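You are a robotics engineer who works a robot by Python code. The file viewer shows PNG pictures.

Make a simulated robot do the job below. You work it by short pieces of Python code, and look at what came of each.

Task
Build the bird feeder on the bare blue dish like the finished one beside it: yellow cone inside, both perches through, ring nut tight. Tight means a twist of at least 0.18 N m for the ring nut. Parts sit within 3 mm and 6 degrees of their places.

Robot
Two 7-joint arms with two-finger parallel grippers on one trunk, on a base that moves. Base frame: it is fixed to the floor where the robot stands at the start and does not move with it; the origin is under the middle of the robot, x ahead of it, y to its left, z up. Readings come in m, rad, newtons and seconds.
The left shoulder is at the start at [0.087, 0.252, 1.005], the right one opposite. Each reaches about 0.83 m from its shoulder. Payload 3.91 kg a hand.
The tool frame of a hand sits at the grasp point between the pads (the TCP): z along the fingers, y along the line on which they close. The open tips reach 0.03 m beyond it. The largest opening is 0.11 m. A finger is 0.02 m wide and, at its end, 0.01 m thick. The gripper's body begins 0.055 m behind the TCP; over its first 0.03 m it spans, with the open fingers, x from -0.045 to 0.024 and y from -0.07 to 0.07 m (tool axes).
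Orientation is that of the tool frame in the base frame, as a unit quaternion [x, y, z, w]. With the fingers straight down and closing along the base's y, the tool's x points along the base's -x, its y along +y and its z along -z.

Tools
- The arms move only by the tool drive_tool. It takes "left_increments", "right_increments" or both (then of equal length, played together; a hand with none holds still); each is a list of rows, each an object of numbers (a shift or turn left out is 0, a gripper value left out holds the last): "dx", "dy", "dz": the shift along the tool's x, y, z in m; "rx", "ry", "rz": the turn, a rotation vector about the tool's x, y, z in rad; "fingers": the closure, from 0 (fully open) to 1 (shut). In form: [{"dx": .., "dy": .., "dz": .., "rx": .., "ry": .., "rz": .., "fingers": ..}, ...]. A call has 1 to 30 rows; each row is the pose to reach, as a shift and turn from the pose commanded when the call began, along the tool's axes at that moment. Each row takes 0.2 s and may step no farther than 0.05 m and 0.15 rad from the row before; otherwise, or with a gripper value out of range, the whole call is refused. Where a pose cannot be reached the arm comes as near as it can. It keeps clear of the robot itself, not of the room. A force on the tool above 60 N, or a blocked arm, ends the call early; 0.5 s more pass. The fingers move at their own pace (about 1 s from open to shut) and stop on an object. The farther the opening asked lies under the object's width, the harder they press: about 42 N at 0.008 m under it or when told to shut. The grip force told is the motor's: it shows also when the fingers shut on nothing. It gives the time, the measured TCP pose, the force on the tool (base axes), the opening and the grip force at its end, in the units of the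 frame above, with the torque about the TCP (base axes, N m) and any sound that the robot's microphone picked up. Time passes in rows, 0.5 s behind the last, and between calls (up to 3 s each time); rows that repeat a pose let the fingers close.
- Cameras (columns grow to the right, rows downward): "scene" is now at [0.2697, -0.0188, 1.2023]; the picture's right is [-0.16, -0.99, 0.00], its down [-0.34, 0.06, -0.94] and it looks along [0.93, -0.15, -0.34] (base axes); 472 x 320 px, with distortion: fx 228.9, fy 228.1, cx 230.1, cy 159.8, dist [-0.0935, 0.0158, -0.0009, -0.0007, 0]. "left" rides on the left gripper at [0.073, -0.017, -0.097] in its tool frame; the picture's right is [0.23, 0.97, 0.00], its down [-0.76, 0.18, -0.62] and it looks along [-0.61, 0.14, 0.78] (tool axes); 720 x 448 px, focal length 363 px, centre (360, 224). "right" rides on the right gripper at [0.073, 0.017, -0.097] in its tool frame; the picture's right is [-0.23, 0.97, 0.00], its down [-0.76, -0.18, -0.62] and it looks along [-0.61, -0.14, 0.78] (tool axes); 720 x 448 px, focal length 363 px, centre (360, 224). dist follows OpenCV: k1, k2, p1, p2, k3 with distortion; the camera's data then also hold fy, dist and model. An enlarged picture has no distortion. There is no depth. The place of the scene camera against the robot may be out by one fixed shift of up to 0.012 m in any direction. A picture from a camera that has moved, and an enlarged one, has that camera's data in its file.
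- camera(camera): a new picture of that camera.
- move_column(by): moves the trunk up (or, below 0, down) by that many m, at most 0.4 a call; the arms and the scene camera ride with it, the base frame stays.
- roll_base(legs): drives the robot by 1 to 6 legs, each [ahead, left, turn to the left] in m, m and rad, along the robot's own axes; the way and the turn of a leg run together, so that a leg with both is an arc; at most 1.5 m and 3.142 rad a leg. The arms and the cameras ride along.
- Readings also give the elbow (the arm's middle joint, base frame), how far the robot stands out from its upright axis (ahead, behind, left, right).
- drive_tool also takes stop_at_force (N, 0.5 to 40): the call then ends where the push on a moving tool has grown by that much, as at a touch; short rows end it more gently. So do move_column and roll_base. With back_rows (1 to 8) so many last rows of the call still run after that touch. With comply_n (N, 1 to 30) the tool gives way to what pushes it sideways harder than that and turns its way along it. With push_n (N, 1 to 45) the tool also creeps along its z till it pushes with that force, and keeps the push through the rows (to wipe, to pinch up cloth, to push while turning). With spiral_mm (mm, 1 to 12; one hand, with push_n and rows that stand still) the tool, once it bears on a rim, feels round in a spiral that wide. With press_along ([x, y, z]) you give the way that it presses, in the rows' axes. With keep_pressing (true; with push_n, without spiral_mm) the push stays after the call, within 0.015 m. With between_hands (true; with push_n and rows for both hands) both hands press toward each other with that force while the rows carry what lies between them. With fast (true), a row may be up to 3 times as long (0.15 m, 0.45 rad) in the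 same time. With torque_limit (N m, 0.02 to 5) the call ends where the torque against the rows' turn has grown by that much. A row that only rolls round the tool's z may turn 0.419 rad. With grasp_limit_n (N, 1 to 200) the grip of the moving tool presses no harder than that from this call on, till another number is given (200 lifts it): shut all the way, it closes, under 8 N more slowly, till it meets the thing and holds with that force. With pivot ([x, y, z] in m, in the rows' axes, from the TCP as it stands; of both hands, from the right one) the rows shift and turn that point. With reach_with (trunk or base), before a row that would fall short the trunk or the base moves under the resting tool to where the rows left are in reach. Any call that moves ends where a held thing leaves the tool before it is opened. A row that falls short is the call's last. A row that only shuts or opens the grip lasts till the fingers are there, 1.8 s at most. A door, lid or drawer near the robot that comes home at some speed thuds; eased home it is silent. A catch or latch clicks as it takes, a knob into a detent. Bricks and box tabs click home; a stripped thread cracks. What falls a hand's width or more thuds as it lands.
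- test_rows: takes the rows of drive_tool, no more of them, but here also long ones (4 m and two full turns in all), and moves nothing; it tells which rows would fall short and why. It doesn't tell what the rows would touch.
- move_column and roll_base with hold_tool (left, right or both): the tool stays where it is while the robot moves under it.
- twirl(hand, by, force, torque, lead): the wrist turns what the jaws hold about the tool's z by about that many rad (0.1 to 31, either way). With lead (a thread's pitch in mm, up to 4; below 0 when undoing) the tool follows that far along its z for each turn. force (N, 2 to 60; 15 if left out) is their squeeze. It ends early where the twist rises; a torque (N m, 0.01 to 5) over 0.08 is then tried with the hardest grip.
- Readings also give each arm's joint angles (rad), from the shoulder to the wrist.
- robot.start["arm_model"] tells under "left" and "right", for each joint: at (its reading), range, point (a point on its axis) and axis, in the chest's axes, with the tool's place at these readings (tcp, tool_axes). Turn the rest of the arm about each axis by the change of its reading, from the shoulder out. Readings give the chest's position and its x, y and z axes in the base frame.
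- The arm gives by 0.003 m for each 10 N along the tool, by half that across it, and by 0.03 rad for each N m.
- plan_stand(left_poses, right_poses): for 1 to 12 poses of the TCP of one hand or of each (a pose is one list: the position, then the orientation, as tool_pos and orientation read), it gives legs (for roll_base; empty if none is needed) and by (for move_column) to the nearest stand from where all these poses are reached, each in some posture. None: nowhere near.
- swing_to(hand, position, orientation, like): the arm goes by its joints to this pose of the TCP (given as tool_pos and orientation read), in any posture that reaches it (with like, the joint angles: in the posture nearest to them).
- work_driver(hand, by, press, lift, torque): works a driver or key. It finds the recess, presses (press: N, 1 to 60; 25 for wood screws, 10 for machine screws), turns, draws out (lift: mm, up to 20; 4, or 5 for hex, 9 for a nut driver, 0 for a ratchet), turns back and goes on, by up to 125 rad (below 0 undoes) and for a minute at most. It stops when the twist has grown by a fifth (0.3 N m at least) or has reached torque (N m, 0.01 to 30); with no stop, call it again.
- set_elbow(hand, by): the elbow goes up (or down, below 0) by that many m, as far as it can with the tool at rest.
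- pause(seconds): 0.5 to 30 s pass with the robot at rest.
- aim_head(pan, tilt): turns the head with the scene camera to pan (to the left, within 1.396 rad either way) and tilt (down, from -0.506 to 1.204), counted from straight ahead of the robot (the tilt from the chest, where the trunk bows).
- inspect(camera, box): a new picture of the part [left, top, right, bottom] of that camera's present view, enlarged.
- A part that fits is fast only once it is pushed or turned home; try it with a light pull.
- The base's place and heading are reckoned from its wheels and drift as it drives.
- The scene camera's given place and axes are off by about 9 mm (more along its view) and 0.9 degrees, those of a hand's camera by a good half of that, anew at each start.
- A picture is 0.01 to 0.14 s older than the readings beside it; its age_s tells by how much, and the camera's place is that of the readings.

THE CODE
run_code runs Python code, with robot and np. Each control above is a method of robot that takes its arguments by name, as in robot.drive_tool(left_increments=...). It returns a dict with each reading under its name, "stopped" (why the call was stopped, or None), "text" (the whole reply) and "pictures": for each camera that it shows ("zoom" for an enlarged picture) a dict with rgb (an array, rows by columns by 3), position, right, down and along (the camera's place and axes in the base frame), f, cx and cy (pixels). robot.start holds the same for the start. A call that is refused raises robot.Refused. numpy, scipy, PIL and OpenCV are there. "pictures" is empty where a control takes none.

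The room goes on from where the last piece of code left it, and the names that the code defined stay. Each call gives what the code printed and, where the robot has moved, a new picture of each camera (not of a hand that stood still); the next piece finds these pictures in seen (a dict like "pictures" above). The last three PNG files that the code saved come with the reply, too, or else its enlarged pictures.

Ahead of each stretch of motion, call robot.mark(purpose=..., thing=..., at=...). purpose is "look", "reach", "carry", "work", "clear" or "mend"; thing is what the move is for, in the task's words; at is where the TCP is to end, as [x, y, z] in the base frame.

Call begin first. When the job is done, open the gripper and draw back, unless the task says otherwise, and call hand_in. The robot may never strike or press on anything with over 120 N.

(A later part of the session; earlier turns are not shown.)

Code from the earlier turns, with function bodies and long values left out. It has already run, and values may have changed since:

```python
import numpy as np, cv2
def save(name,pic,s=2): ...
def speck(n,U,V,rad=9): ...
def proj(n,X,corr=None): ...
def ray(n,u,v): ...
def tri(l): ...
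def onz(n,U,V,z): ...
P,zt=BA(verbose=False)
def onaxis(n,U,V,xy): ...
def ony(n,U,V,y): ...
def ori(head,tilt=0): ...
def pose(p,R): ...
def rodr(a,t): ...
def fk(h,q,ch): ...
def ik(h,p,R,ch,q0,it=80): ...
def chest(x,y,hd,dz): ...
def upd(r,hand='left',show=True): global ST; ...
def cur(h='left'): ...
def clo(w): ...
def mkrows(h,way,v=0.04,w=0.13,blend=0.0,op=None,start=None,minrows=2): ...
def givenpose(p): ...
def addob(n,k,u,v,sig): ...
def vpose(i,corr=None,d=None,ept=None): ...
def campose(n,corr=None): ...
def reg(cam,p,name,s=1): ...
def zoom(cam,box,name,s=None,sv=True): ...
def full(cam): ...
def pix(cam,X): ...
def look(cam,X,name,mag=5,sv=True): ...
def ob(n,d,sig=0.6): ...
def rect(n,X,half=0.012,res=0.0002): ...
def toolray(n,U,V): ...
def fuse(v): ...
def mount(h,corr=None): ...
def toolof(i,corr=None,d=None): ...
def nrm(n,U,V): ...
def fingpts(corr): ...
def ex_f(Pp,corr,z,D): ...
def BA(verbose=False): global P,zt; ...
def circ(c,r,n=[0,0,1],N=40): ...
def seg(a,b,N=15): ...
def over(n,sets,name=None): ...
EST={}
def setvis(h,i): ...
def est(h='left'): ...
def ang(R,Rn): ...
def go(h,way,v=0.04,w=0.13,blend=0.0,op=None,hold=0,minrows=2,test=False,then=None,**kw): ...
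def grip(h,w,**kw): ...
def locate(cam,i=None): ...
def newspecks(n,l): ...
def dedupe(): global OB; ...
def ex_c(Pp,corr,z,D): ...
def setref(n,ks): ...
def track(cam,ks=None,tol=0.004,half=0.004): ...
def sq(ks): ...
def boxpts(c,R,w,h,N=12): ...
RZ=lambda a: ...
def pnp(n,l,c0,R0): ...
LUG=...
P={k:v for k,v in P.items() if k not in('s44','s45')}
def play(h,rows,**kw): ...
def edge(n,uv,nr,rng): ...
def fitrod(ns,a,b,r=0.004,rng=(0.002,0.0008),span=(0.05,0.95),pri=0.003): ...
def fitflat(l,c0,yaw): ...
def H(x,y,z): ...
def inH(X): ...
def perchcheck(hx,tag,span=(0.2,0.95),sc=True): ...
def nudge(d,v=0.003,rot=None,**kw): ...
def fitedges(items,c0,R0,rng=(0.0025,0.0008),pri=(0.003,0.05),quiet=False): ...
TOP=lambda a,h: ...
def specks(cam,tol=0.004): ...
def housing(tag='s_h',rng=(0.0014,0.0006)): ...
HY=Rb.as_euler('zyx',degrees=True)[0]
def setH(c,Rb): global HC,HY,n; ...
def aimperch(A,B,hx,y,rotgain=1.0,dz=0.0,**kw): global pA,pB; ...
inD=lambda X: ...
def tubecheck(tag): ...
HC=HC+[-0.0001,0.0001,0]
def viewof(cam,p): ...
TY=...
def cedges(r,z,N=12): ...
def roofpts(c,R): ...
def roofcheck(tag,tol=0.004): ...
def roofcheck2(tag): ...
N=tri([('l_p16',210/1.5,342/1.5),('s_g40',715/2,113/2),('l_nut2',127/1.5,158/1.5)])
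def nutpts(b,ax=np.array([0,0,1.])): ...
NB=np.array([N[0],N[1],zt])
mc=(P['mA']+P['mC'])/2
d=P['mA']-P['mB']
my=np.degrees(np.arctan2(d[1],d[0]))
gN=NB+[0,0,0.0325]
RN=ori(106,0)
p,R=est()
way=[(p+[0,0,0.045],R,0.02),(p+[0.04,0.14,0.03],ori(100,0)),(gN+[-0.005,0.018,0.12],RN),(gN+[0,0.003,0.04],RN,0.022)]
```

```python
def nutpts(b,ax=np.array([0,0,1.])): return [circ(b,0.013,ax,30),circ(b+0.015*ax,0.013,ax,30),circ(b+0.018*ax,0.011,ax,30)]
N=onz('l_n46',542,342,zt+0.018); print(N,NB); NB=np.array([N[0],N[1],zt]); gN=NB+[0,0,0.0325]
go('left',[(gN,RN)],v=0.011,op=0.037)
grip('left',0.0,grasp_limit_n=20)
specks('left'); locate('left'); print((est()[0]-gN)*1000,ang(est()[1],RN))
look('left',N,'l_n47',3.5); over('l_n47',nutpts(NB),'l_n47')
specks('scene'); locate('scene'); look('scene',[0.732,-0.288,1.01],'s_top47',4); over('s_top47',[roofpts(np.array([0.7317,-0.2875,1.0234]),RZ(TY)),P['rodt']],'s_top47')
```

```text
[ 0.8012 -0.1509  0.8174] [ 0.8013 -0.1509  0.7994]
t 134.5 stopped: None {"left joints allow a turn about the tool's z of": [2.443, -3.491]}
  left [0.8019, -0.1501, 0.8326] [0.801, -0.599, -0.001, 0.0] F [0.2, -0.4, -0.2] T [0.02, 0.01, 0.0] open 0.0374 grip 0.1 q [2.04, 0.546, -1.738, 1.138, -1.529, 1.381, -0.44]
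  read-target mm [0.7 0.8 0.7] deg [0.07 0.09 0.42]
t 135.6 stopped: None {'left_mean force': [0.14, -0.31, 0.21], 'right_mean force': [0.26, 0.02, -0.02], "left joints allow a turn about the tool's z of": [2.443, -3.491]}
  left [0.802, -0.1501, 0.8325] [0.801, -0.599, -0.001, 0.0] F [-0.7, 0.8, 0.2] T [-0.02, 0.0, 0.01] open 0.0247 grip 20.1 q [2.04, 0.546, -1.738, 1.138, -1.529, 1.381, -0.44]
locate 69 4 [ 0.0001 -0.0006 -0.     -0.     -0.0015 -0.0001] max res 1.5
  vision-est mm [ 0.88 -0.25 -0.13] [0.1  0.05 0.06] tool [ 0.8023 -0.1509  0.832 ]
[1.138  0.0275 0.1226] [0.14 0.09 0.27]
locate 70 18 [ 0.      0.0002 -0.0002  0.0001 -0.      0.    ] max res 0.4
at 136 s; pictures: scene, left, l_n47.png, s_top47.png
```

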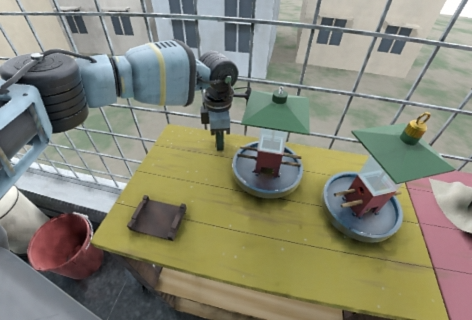

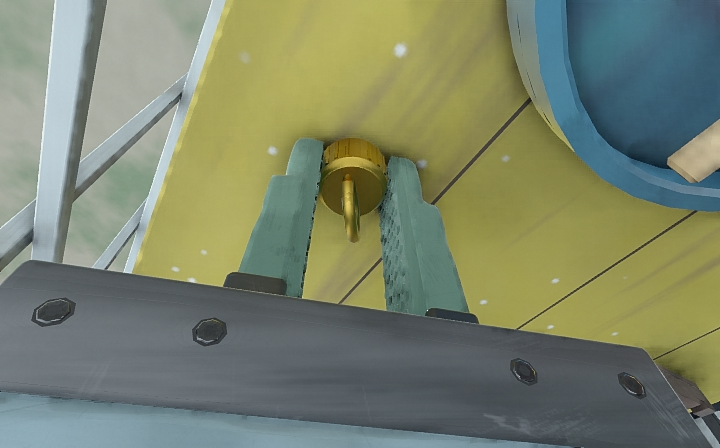

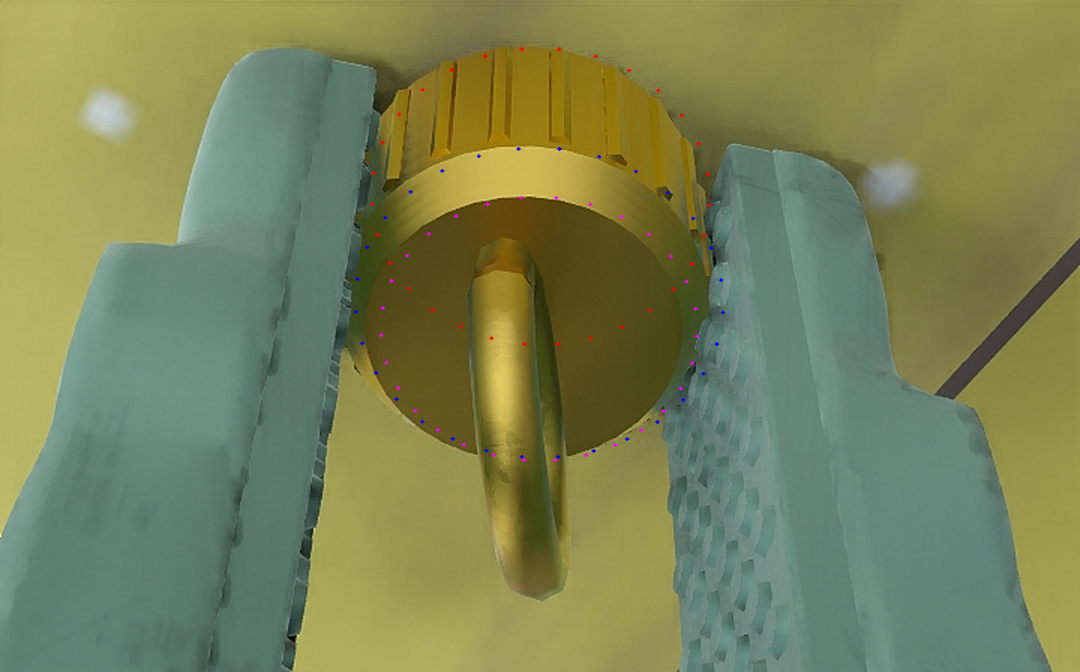

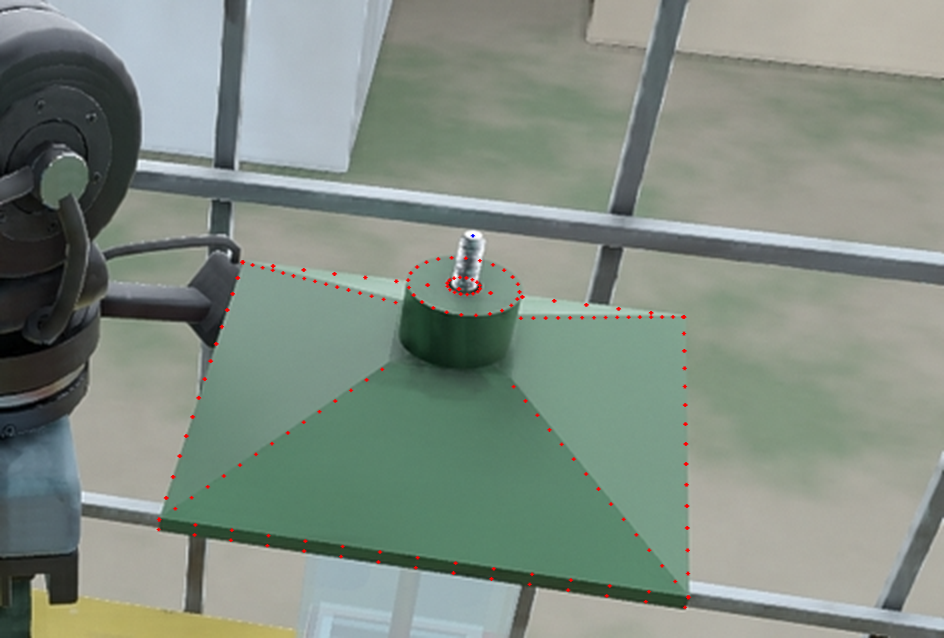

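```python
N=onz('l_n47',524,328,zt+0.018); p,R=est(); nB=R.inv().apply(N-[0,0,0.018]-p); nA=R.inv().apply([0,0,1]); print(nB,nA)
tN=P['rodt']-RN.apply(nB)
robot.mark(purpose='carry',thing='ring nut',at=tN.tolist())
way=[(p+[0,0.004,0.04],RN,0.022),(p+[-0.004,0.018,0.13],RN,0.035),(tN+[0.045,0.11,0.015],RN,0.035),(tN+[0.004,0.01,0.022],RN,0.025),(tN+[0,0,0.008],RN,0.007)]
go('left',way,blend=1.0,hold=1)
def nutcheck(tag):
    specks('left'); locate('left'); specks('scene'); locate('scene'); p,R=est(); b=p+R.apply(nB)
    print('nut bottom - rod tip',((b-P['rodt'])*1000).round(2),'tool z',R.apply([0,0,1]),'heading',np.degrees(np.arctan2(*(-R.apply([1,0,0]))[1::-1])).round(1))
    look('left',b,'l_'+tag,3.5); look('scene',b,'s_'+tag,7)
    for nme in ['l_'+tag,'s_'+tag]: over(nme,nutpts(b,R.apply(nA))+[circ([0.7317,-0.2875,1.0234],0.014),seg(P['rodt'],P['rodt']-[0,0,0.013],6)],nme)
    return b
b=nutcheck('n48')
```

```text
[ 0.0002 -0.0001  0.0326] [-0.0028  0.0009 -1.    ]
t 139.3 stopped: None {"left joints allow a turn about the tool's z of": [2.793, -3.491]}
  left [0.7286, -0.2869, 1.0742] [0.798, -0.602, 0.0, 0.0] F [0.2, 1.0, -0.1] T [0.0, 0.02, 0.01] open 0.0247 grip 20.4 q [2.412, 0.286, -1.609, 1.131, -1.311, 1.747, -0.173]
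  read-target mm [-3.   0.4 -3.1] deg [-0.   -0.   -0.06]
locate 71 13 [ 0.0001  0.0006 -0.0014  0.0007 -0.0005  0.0003] max res 2.3
  vision-est mm [-0.08 -0.24  1.57] [-0.07  0.    0.02] tool [ 0.7285 -0.2871  1.0758]
locate 72 19 [-0.      0.0002 -0.0002  0.0001 -0.      0.0001] max res 0.5
nut bottom - rod tip [-3.1   0.15  6.48] tool z [-0.0001 -0.0013 -1.    ] heading 106.0
at 139 s; pictures: scene, left, l_n48.png, s_n48.png
```

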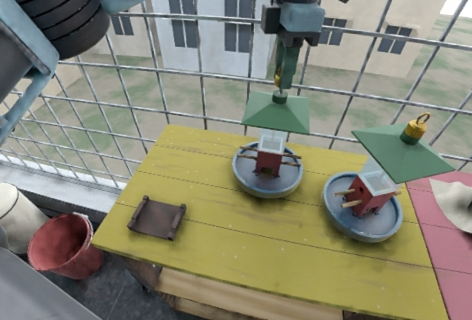

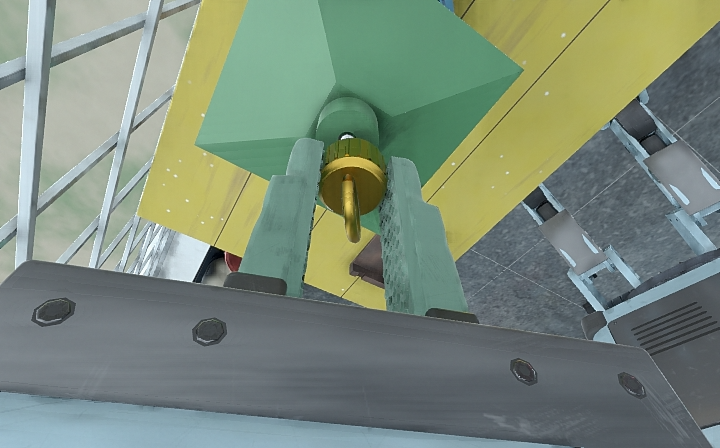

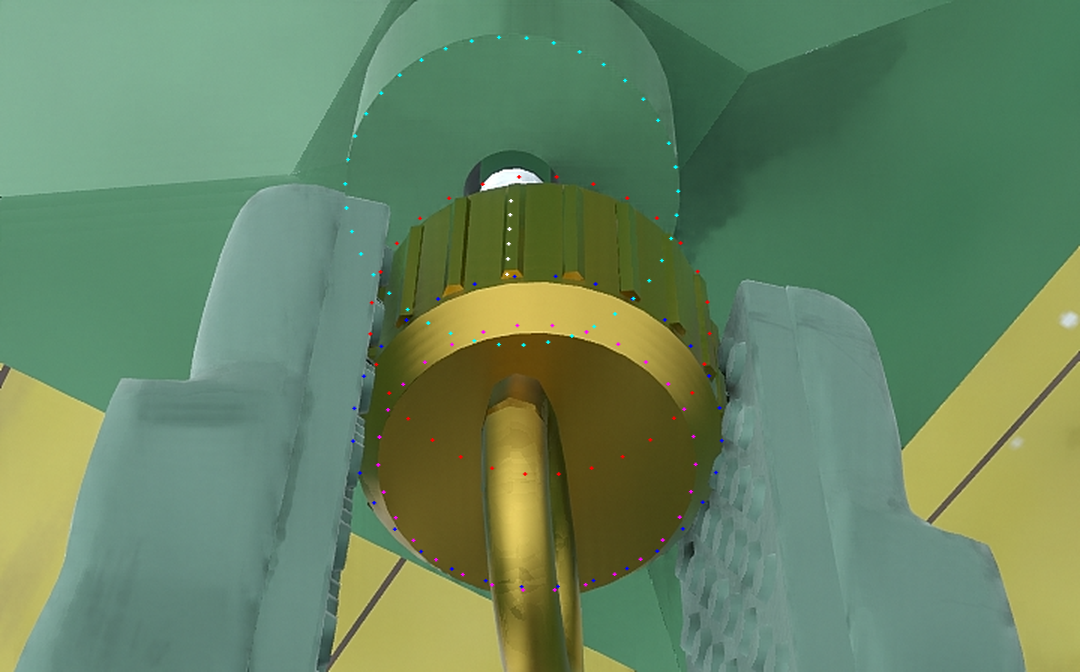

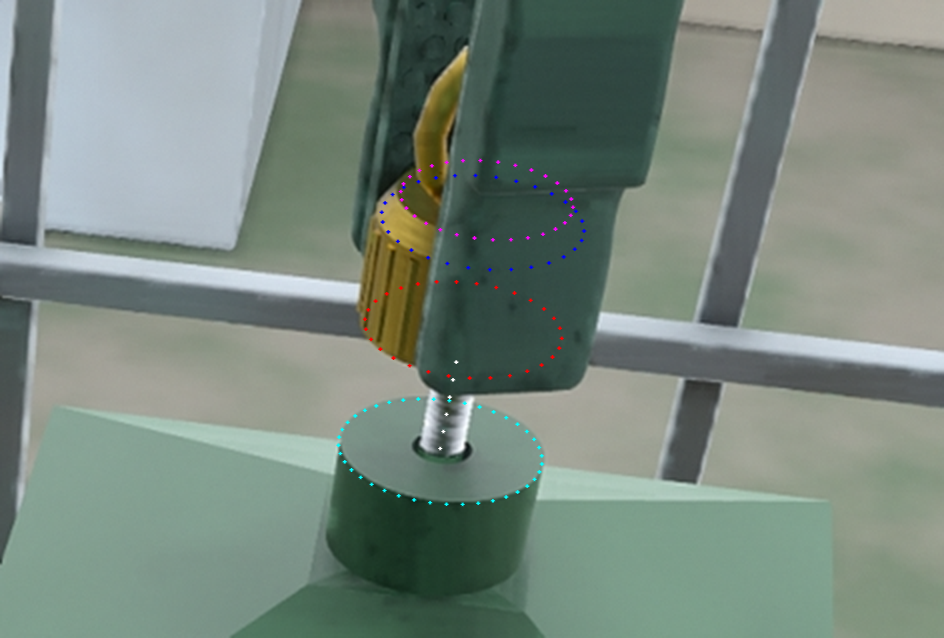

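```python
nB=nB+[-0.00055,0,0]
p,R=est()
go('left',[(p+[0.0027,-0.0003,-0.004],R)],v=0.002)
b=nutcheck('n49')
```

```text
t 140.3 stopped: None {"left joints allow a turn about the tool's z of": [2.793, -3.316]}
  left [0.7324, -0.2868, 1.0721] [0.798, -0.602, 0.001, 0.001] F [-0.7, -0.2, -0.7] T [0.01, -0.01, 0.04] open 0.0247 grip 19.7 q [2.407, 0.279, -1.611, 1.115, -1.316, 1.744, -0.185]
  read-target mm [1.2 0.6 0.3] deg [-0.09 -0.03 -0.02]
locate 73 13 [ 0.0005 -0.0001 -0.0012  0.      0.0004  0.    ] max res 2.0
  vision-est mm [ 0.28 -0.27  1.02] [-0.01 -0.02  0.  ] tool [ 0.7319 -0.2875  1.0729]
locate 74 19 [-0.      0.0003 -0.0002  0.0001 -0.      0.    ] max res 0.4
nut bottom - rod tip [0.16 0.3  3.62] tool z [ 0.0005 -0.0022 -1.    ] heading 106.0
at 140 s; pictures: scene, left, l_n49.png, s_n49.png
```

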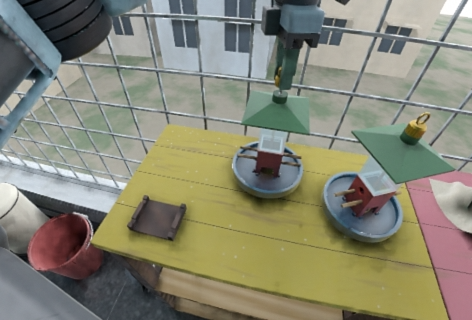

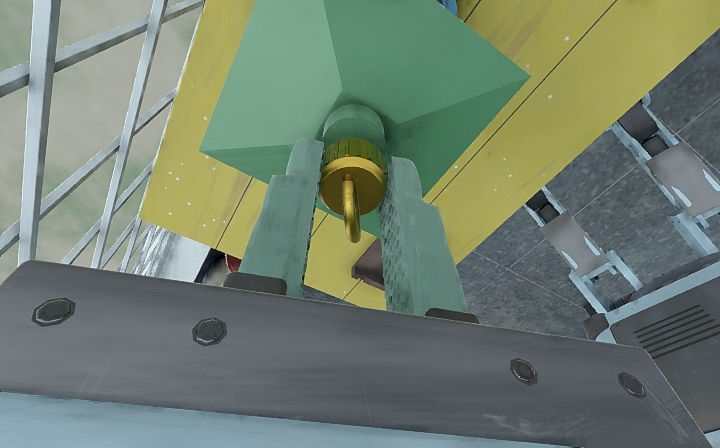

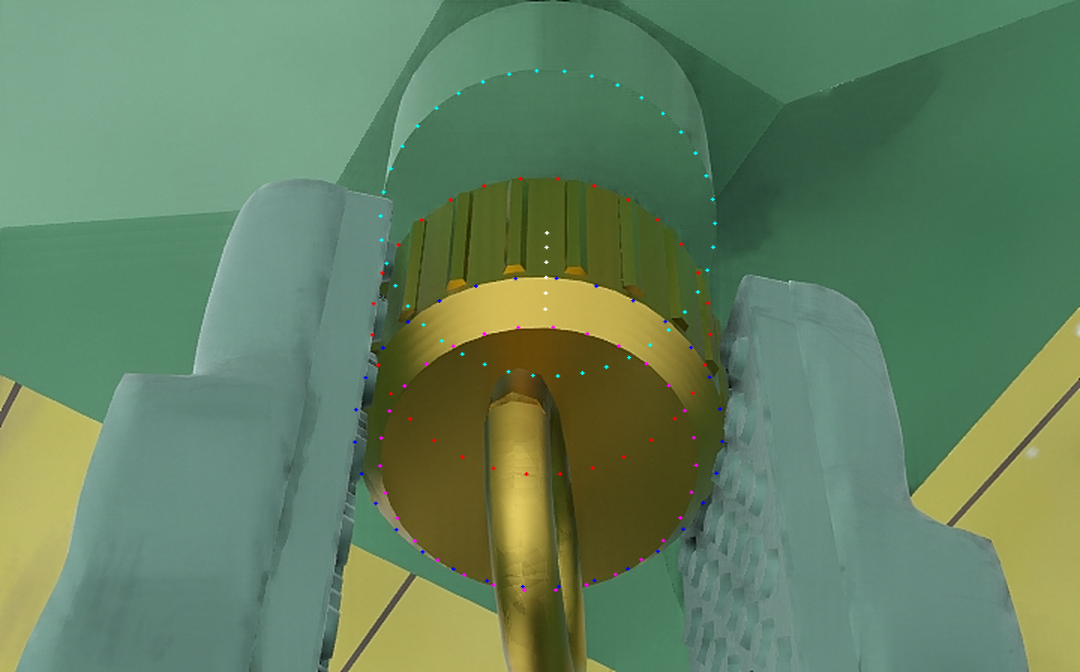

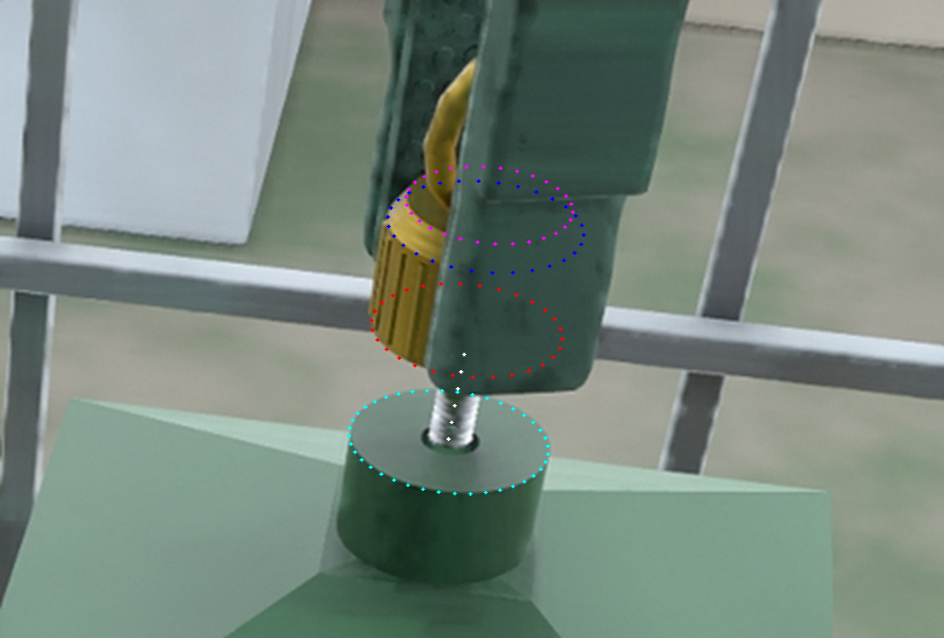

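```python
p,R=est()
r=go('left',[(p+[0,-0.0001,-0.016],R)],v=0.0015,stop_at_force=4)
b=nutcheck('n50')
```

```text
t 143.1 stopped: stopped in row 12 (left hand): the force on the tool changed by as much as was asked; the commanded pose now lies on the row's line, as far along as the tool got {"left joints allow a turn about the tool's z of": [2.793, -3.491], 'stopped in row 12 (left hand)': "the force on the tool changed by as much as was asked; the commanded pose now lies on the row's line, as far along as the tool got"}
  left [0.7307, -0.2872, 1.0593] [0.798, -0.602, 0.003, 0.001] F [0.0, -2.5, 0.3] T [-0.05, 0.02, 0.03] open 0.0247 grip 20.1 q [2.388, 0.291, -1.614, 1.143, -1.326, 1.721, -0.173]
  read-target mm [-1.2  0.4  2.4] deg [-0.17 -0.18 -0.01]
locate 75 11 [ 0.0003 -0.0008 -0.001  -0.0004  0.0001  0.0008] max res 1.7
  vision-est mm [ 0.99 -0.6   0.85] [ 0.06  0.18 -0.01] tool [ 0.7317 -0.2878  1.0601]
locate 76 19 [-0.      0.0002 -0.0001 -0.      0.      0.    ] max res 0.5
nut bottom - rod tip [-0.07 -0.07 -9.15] tool z [ 0.0004 -0.0042 -1.    ] heading 105.9
at 143 s; pictures: scene, left, l_n50.png, s_n50.png
```

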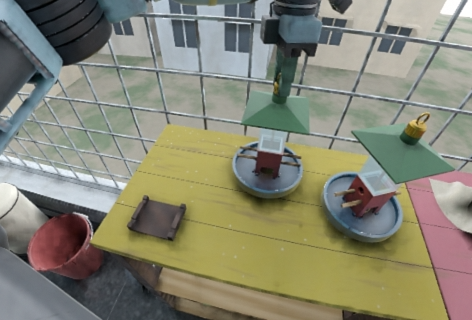

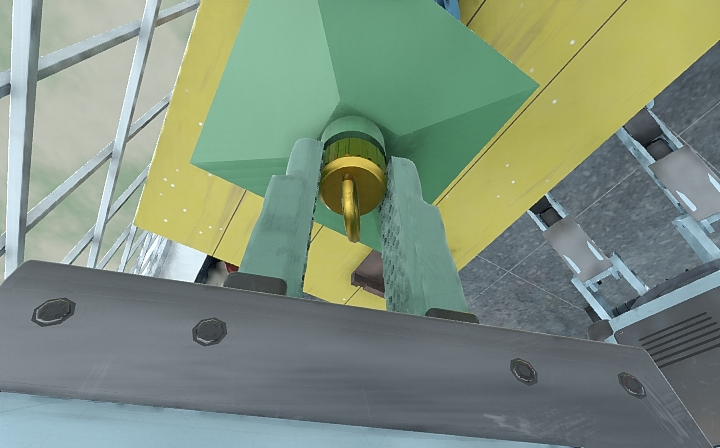

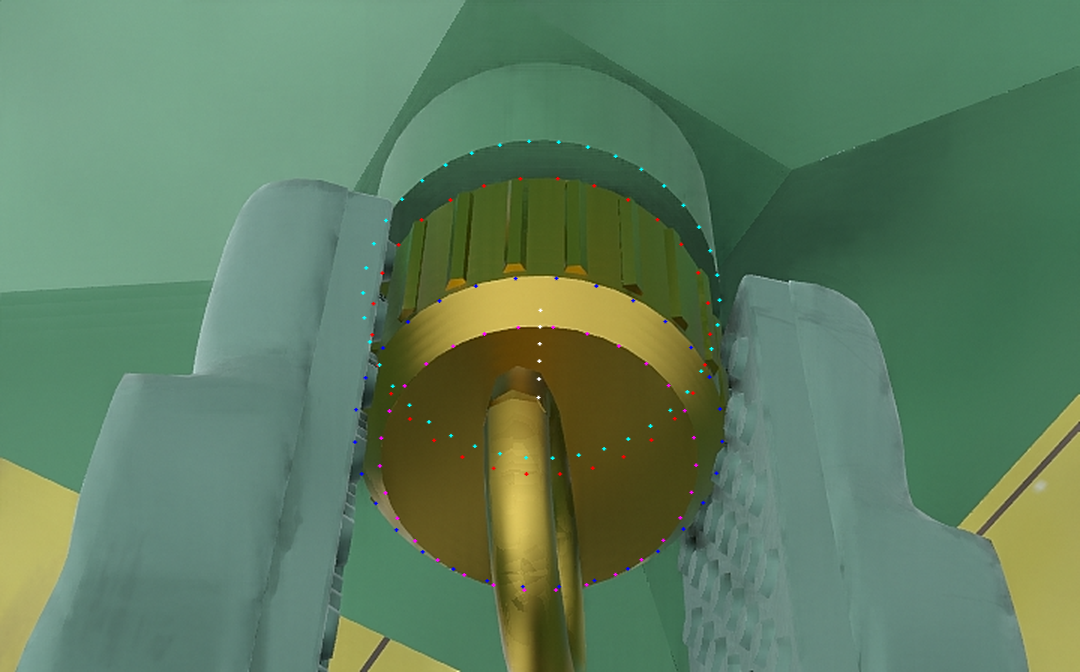

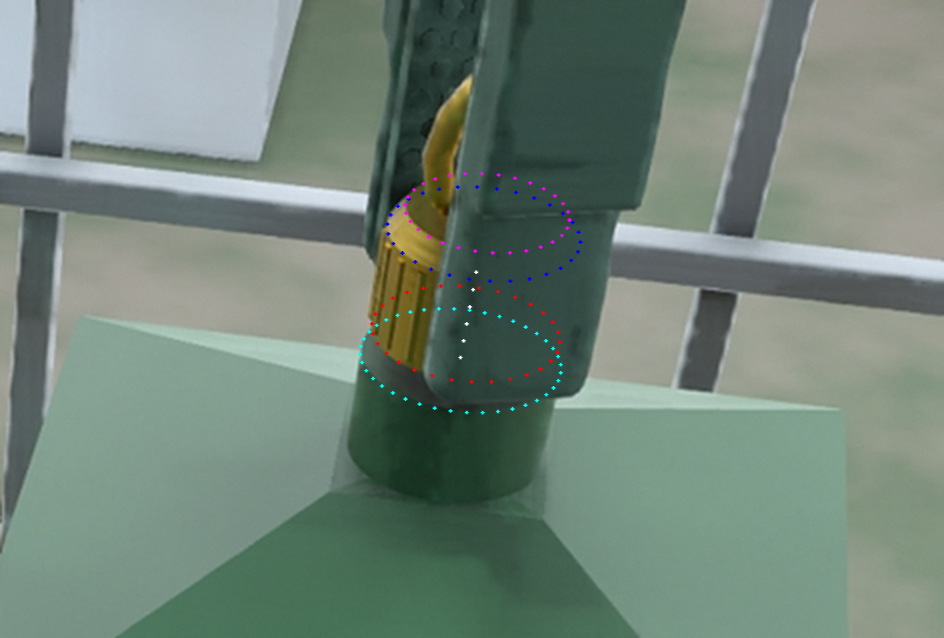

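```python
robot.mark(purpose='work',thing='ring nut',at=(est()[0]-[0,0,0.004]).tolist())
look('scene',P['rodb']+[0,0,0.03],'s_low50',5,sv=False)
r=upd(robot.twirl(hand='left',by=6.28,force=15,lead=1.0)); print(r['text'][-500:]); EST['left']=cur()
b=nutcheck('n51')
look('scene',P['rodb']+[0,0,0.03],'s_low51',5); over('s_low51',[LUG,boxpts(HC,RZ(HY),0.056,0.08)],'s_low51')
```

```text
t 160.9 stopped: None {'left_mean force': [0.43, -0.46, 0.01], 'right_mean force': [-0.05, -0.27, 0.23], 'fingers rolled': 6.283, 'strokes': 4}
  left [0.7317, -0.2871, 1.0594] [0.799, -0.601, 0.004, -0.001] F [0.0, 0.4, 1.1] T [0.02, 0.0, 0.0] open 0.0389 grip 0.0 q [2.286, 0.291, -1.428, 1.157, -1.484, 1.819, -0.143]
: [-0.01, 0.02, 0.0]
right_opening: 0.1097
right_grip_force: 0.0
right_joint angles: [0.354, 2.37, 0.623, 1.758, 2.421, -1.702, 0.576]
right_elbow: [0.1333, -0.73, 1.341]
trunk travel left (down, up): [-0.364, 0.15]
robot x, y, heading: [0.1225, -0.2384, -0.253]
stands out: [0.679, 0.303, 0.392, 0.553]
chest position: [0.1728, -0.2513, 1.1114]
chest axes: [[0.8398, -0.2201, -0.4963], [0.2536, 0.9673, 0.0], [0.4801, -0.1259, 0.8681]]
head pan, tilt: [0.419, 0.799]
fingers rolled: 6.283
strokes: 4
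locate 77 11 [ 0.0007 -0.     -0.0014  0.0012 -0.0006 -0.0006] max res 2.3
  vision-est mm [-0.27 -0.25 -0.01] [-0.03 -0.18  0.04] tool [ 0.7314 -0.2874  1.0594]
locate 78 19 [ 0.      0.0002 -0.0001  0.0001  0.      0.    ] max res 0.5
nut bottom - rod tip [ 0.01  0.38 -9.9 ] tool z [ 0.0107 -0.0037 -0.9999] heading 106.1
at 161 s; pictures: scene, left, l_n51.png, s_n51.png, s_low51.png
```

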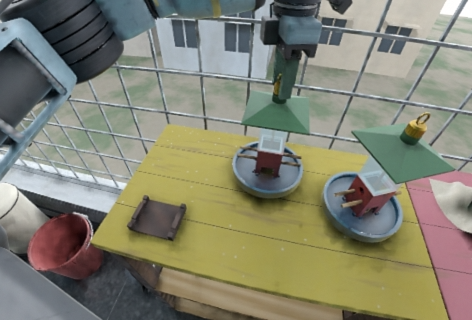

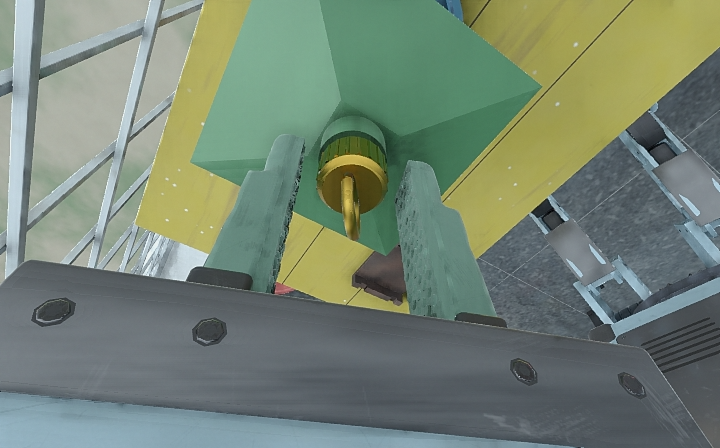

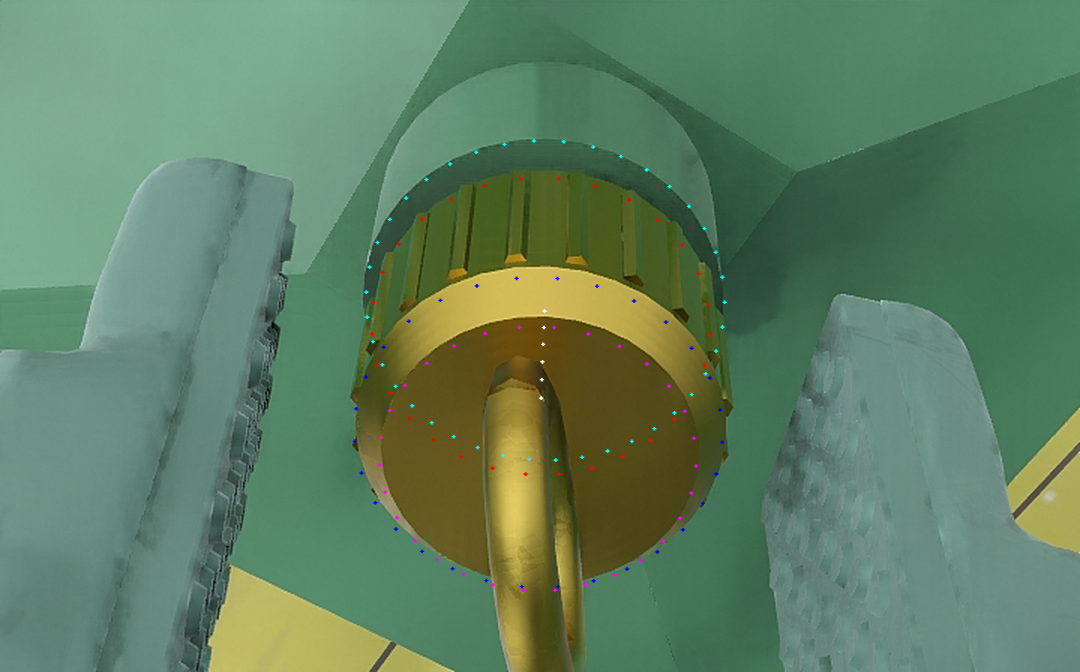

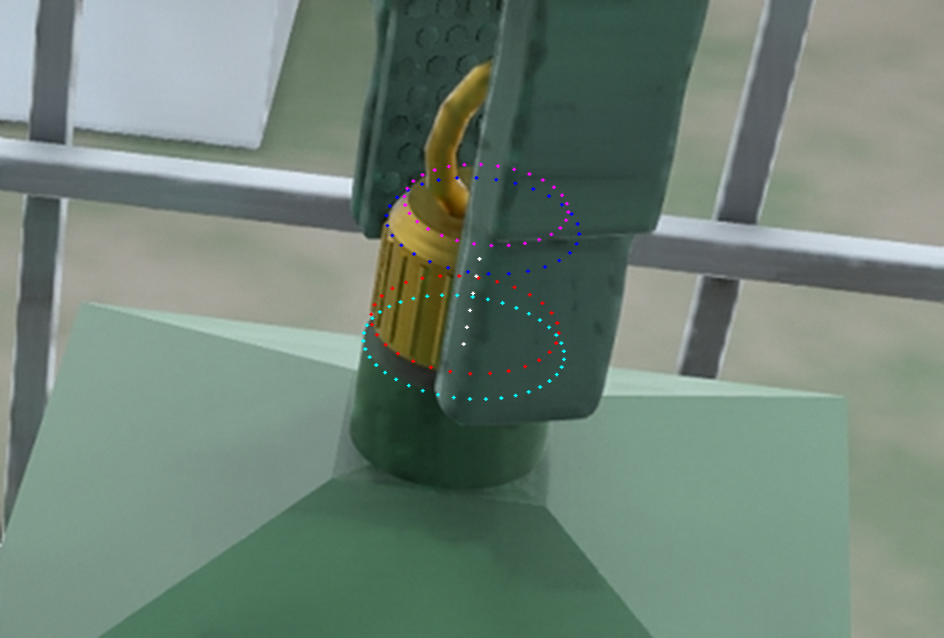

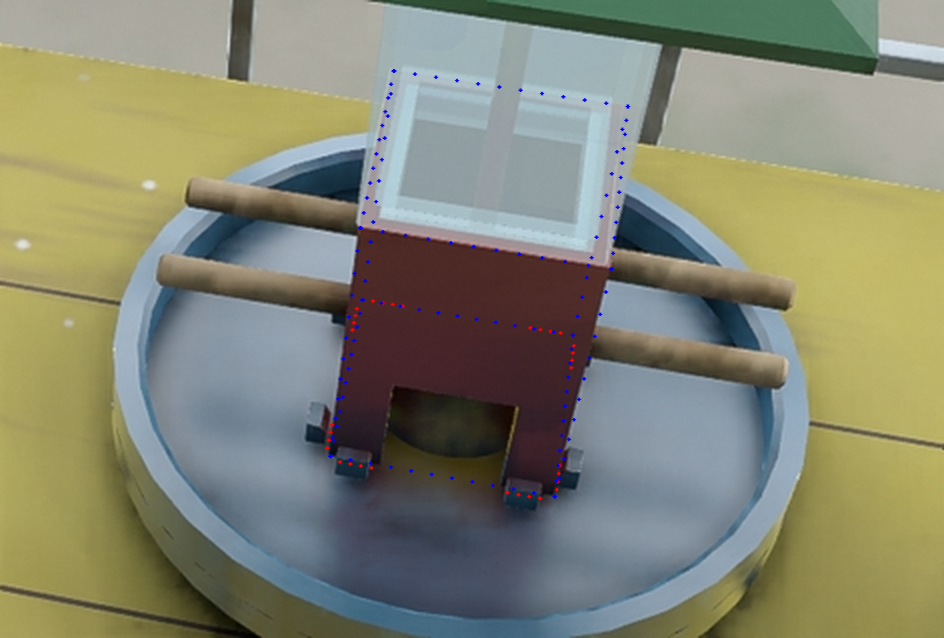

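```python
r=upd(robot.twirl(hand='left',by=21,force=15,lead=1.0)); print(r['text'][-200:]); EST['left']=cur()
b=nutcheck('n52')
look('scene',P['rodb']+[0,0,0.03],'s_low52',5); over('s_low52',[LUG,boxpts(HC,RZ(HY),0.056,0.08)],'s_low52')
```

```text
t 223.4 stopped: it turns too hard, or the strokes slip, at about 0.39 N m {'left_mean force': [0.04, 0.38, 0.07], 'right_mean force': [0.13, 0.15, -0.36], 'fingers rolled': 19.967, 'strokes': 11}
  left [0.733, -0.2881, 1.0569] [0.936, 0.353, 0.004, -0.002] F [0.1, -0.2, -0.4] T [-0.01, -0.01, -0.02] open 0.0389 grip 0.0 q [2.204, 0.267, -1.279, 1.148, -1.611, 1.911, 1.864]
0.2201, -0.4963], [0.2536, 0.9673, 0.0], [0.4801, -0.1258, 0.8681]]
head pan, tilt: [0.419, 0.799]
fingers rolled: 19.967
strokes: 11
stopped: it turns too hard, or the strokes slip, at about 0.39 N m
locate 79 3 [-0.0003  0.0006 -0.0001 -0.0007 -0.0005 -0.0001] max res 1.0
  vision-est mm [-1.55  0.53  0.27] [-0.1   0.03 -0.09] tool [ 0.7314 -0.2876  1.0572]
locate 80 19 [-0.      0.0002 -0.0002  0.0001  0.      0.    ] max res 0.5
nut bottom - rod tip [ -0.49  -0.07 -12.12] tool z [ 0.0055  0.0048 -1.    ] heading -138.8
at 223 s; pictures: scene, left, l_n52.png, s_n52.png, s_low52.png
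```

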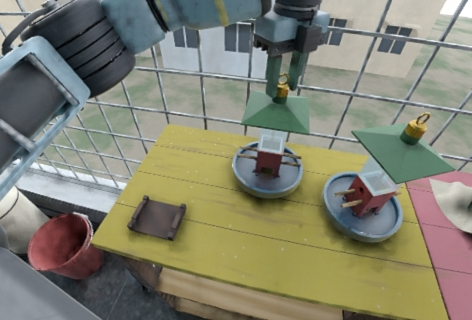

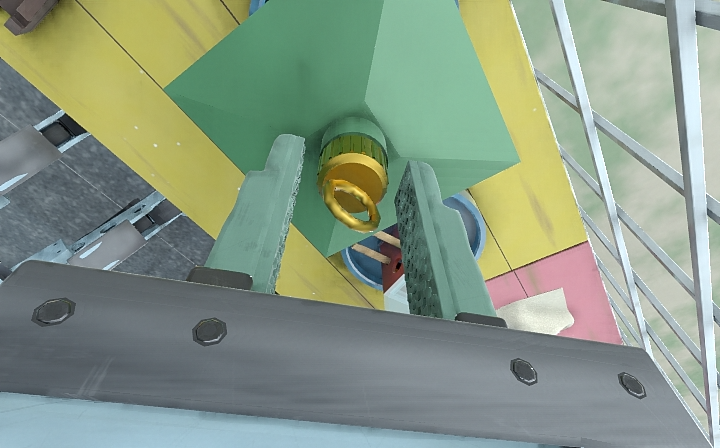

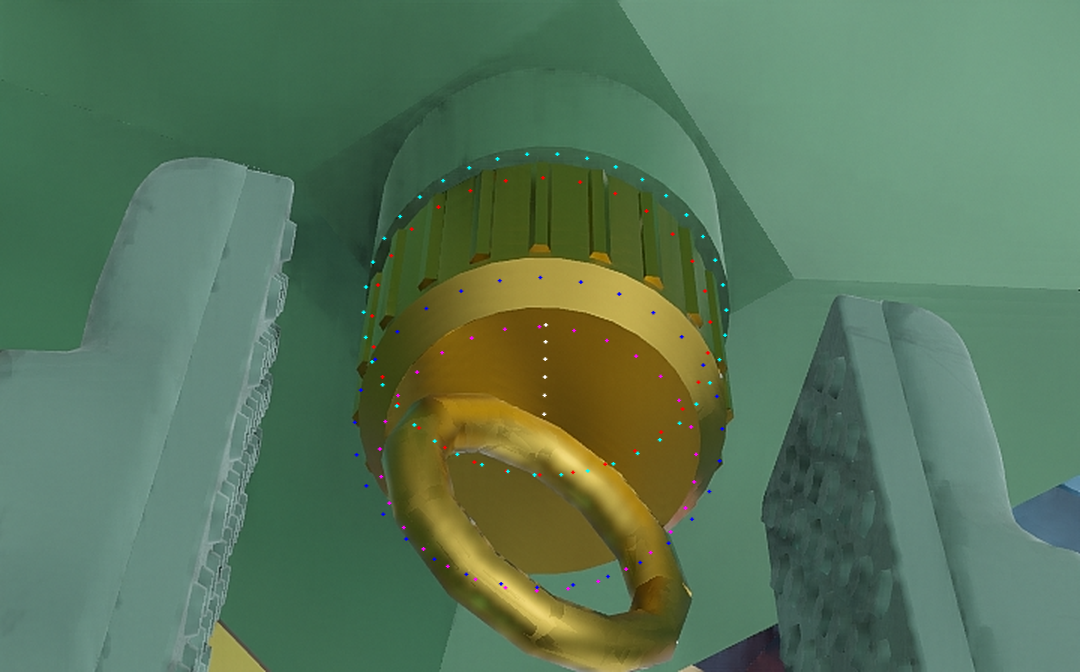

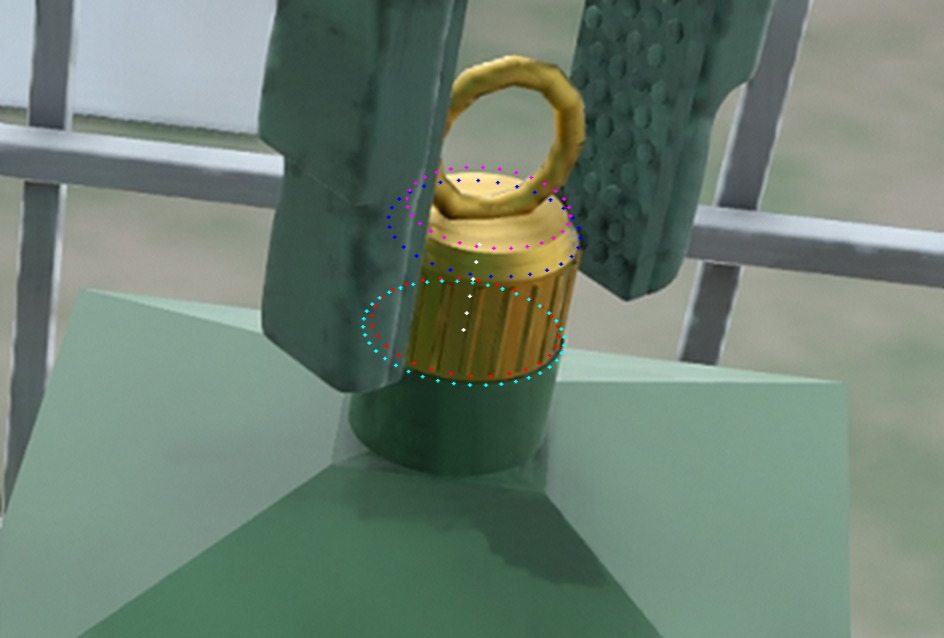

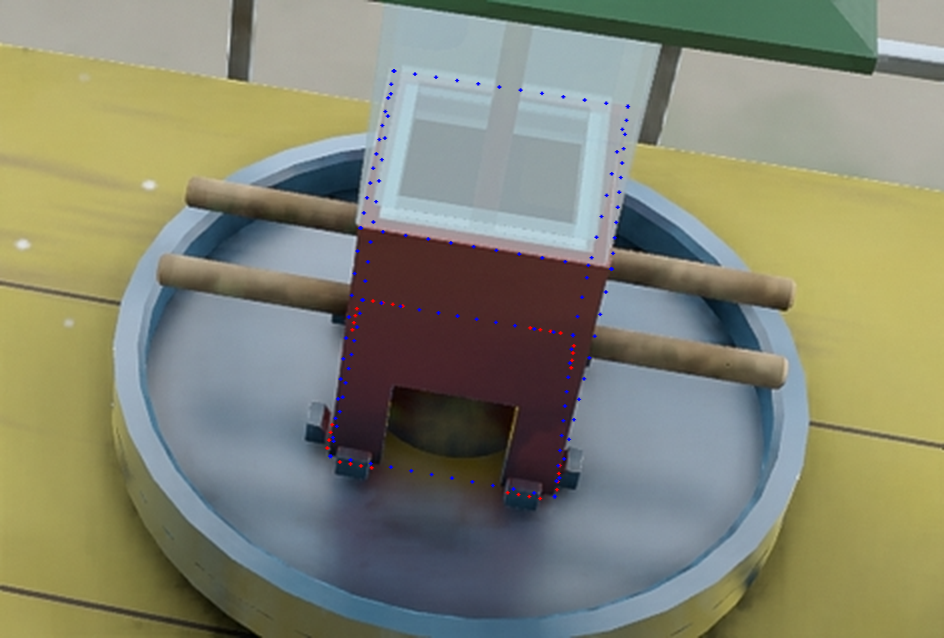

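```python
look('scene',[0.7317,-0.2875,1.045],'s_ring_a',9)
grip('left',0.0,grasp_limit_n=16)
rows=[{'rz':0.005*(i+1)} for i in range(24)]
r=upd(robot.drive_tool(left_increments=rows,torque_limit=0.25)); EST['left']=cur()
print(np.degrees(np.arctan2(*(-cur()[1].apply([1,0,0]))[1::-1])))
look('scene',[0.7317,-0.2875,1.045],'s_ring_b',9)
```

```text
t 224.6 stopped: None {'left_mean force': [0.0, 0.18, -0.06], 'right_mean force': [0.06, -0.07, 0.04], "left joints allow a turn about the tool's z of": [4.712, -1.047]}
  left [0.733, -0.2881, 1.0569] [0.936, 0.353, 0.004, -0.002] F [-0.3, 0.3, -0.2] T [-0.01, 0.03, 0.02] open 0.0246 grip 15.2 q [2.204, 0.267, -1.279, 1.148, -1.611, 1.911, 1.866]
t 231.9 stopped: None {"left joints allow a turn about the tool's z of": [4.712, -1.222]}
  left [0.7319, -0.2874, 1.0575] [0.954, 0.301, 0.006, 0.0] F [3.3, -1.4, 0.4] T [-0.04, -0.04, 0.11] open 0.0246 grip 15.4 q [2.307, 0.29, -1.471, 1.154, -1.454, 1.799, 1.752]
-144.97642594358405
at 232 s; pictures: scene, left, s_ring_a.png, s_ring_b.png
```

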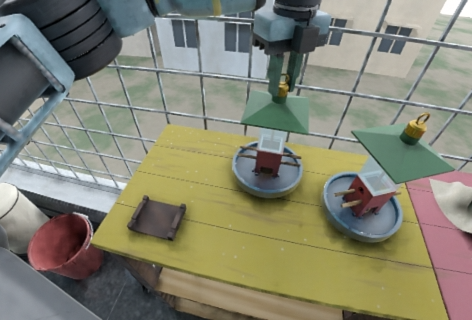

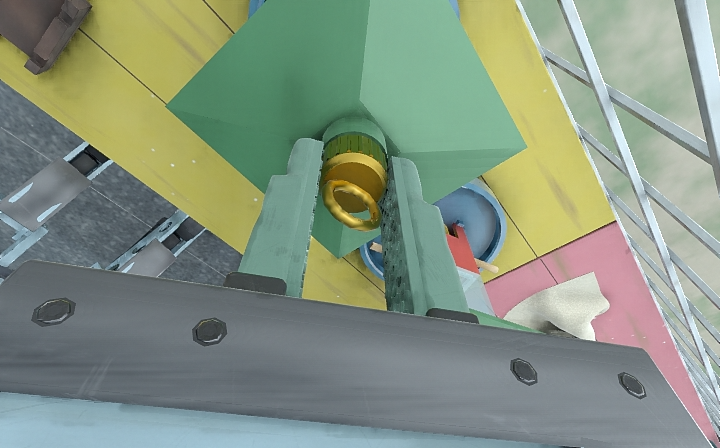

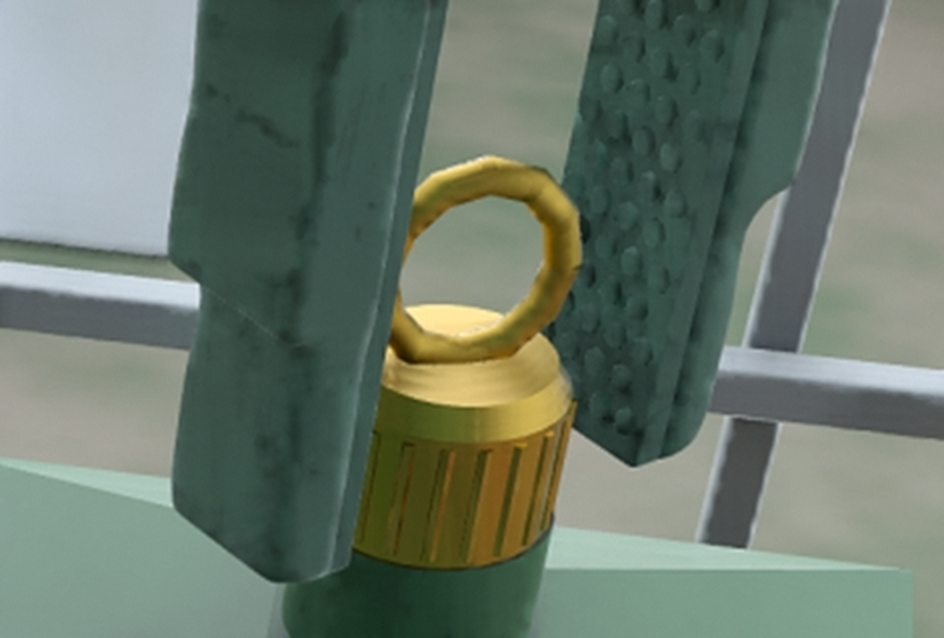

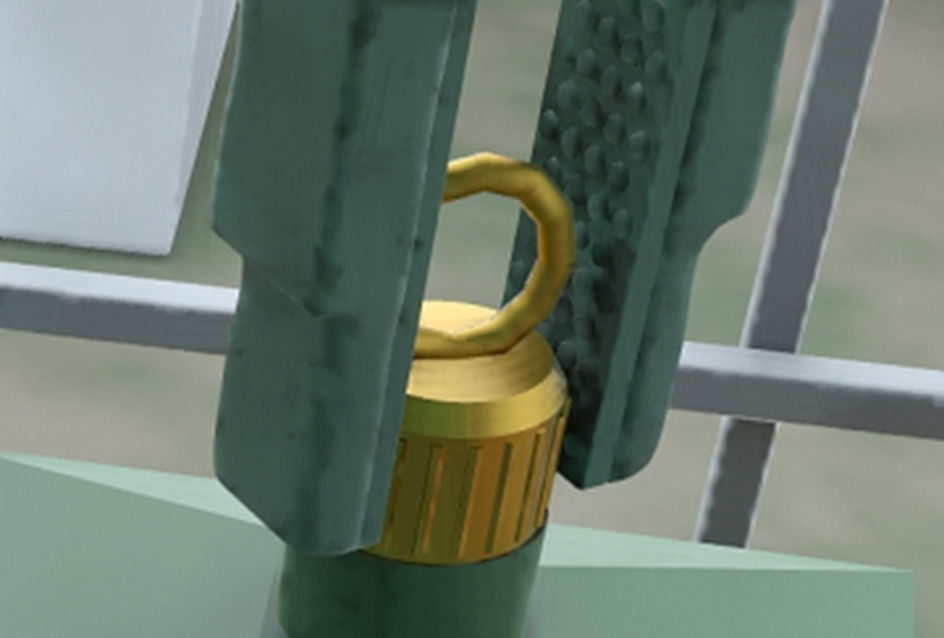

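```python
full('left'); look('left',[0.7317,-0.2875,1.035],'l_ring_a',3.5)
d=cur()[1].inv().apply([0.0003,-0.0001,0])
rows=[{'rz':0.025*(i+1),'dx':float(d[0]),'dy':float(d[1]),'fingers':1.0} for i in range(28)]; rows+=[rows[-1]]*2
r=upd(robot.drive_tool(left_increments=rows,torque_limit=0.17,grasp_limit_n=28)); EST['left']=cur()
print(np.degrees(np.arctan2(*(-cur()[1].apply([1,0,0]))[1::-1])))
full('left'); look('left',[0.7317,-0.2875,1.035],'l_ring_b',3.5)
specks('scene'); locate('scene'); look('scene',P['rodb']+[0,0,0.03],'s_low53',5); over('s_low53',[LUG,boxpts(HC,RZ(HY),0.056,0.08)],'s_low53')
```

```text
t 234.1 stopped: stopped in row 5 (left hand): the torque grew by the amount asked; the commanded pose is now the measured one {"left joints allow a turn about the tool's z of": [4.538, -1.396], 'stopped in row 5 (left hand)': 'the torque grew by the amount asked; the commanded pose is now the measured one'}
  left [0.7317, -0.2877, 1.0575] [0.967, 0.254, 0.004, 0.0] F [0.4, -0.1, -0.1] T [-0.04, -0.01, -0.11] open 0.0248 grip 25.0 q [2.304, 0.286, -1.468, 1.147, -1.456, 1.803, 1.655]
-150.56492701615602
locate 84 19 [-0.      0.0002 -0.0001  0.     -0.      0.    ] max res 0.4
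at 234 s; pictures: scene, left, l_ring_a.png, l_ring_b.png, s_low53.png
```

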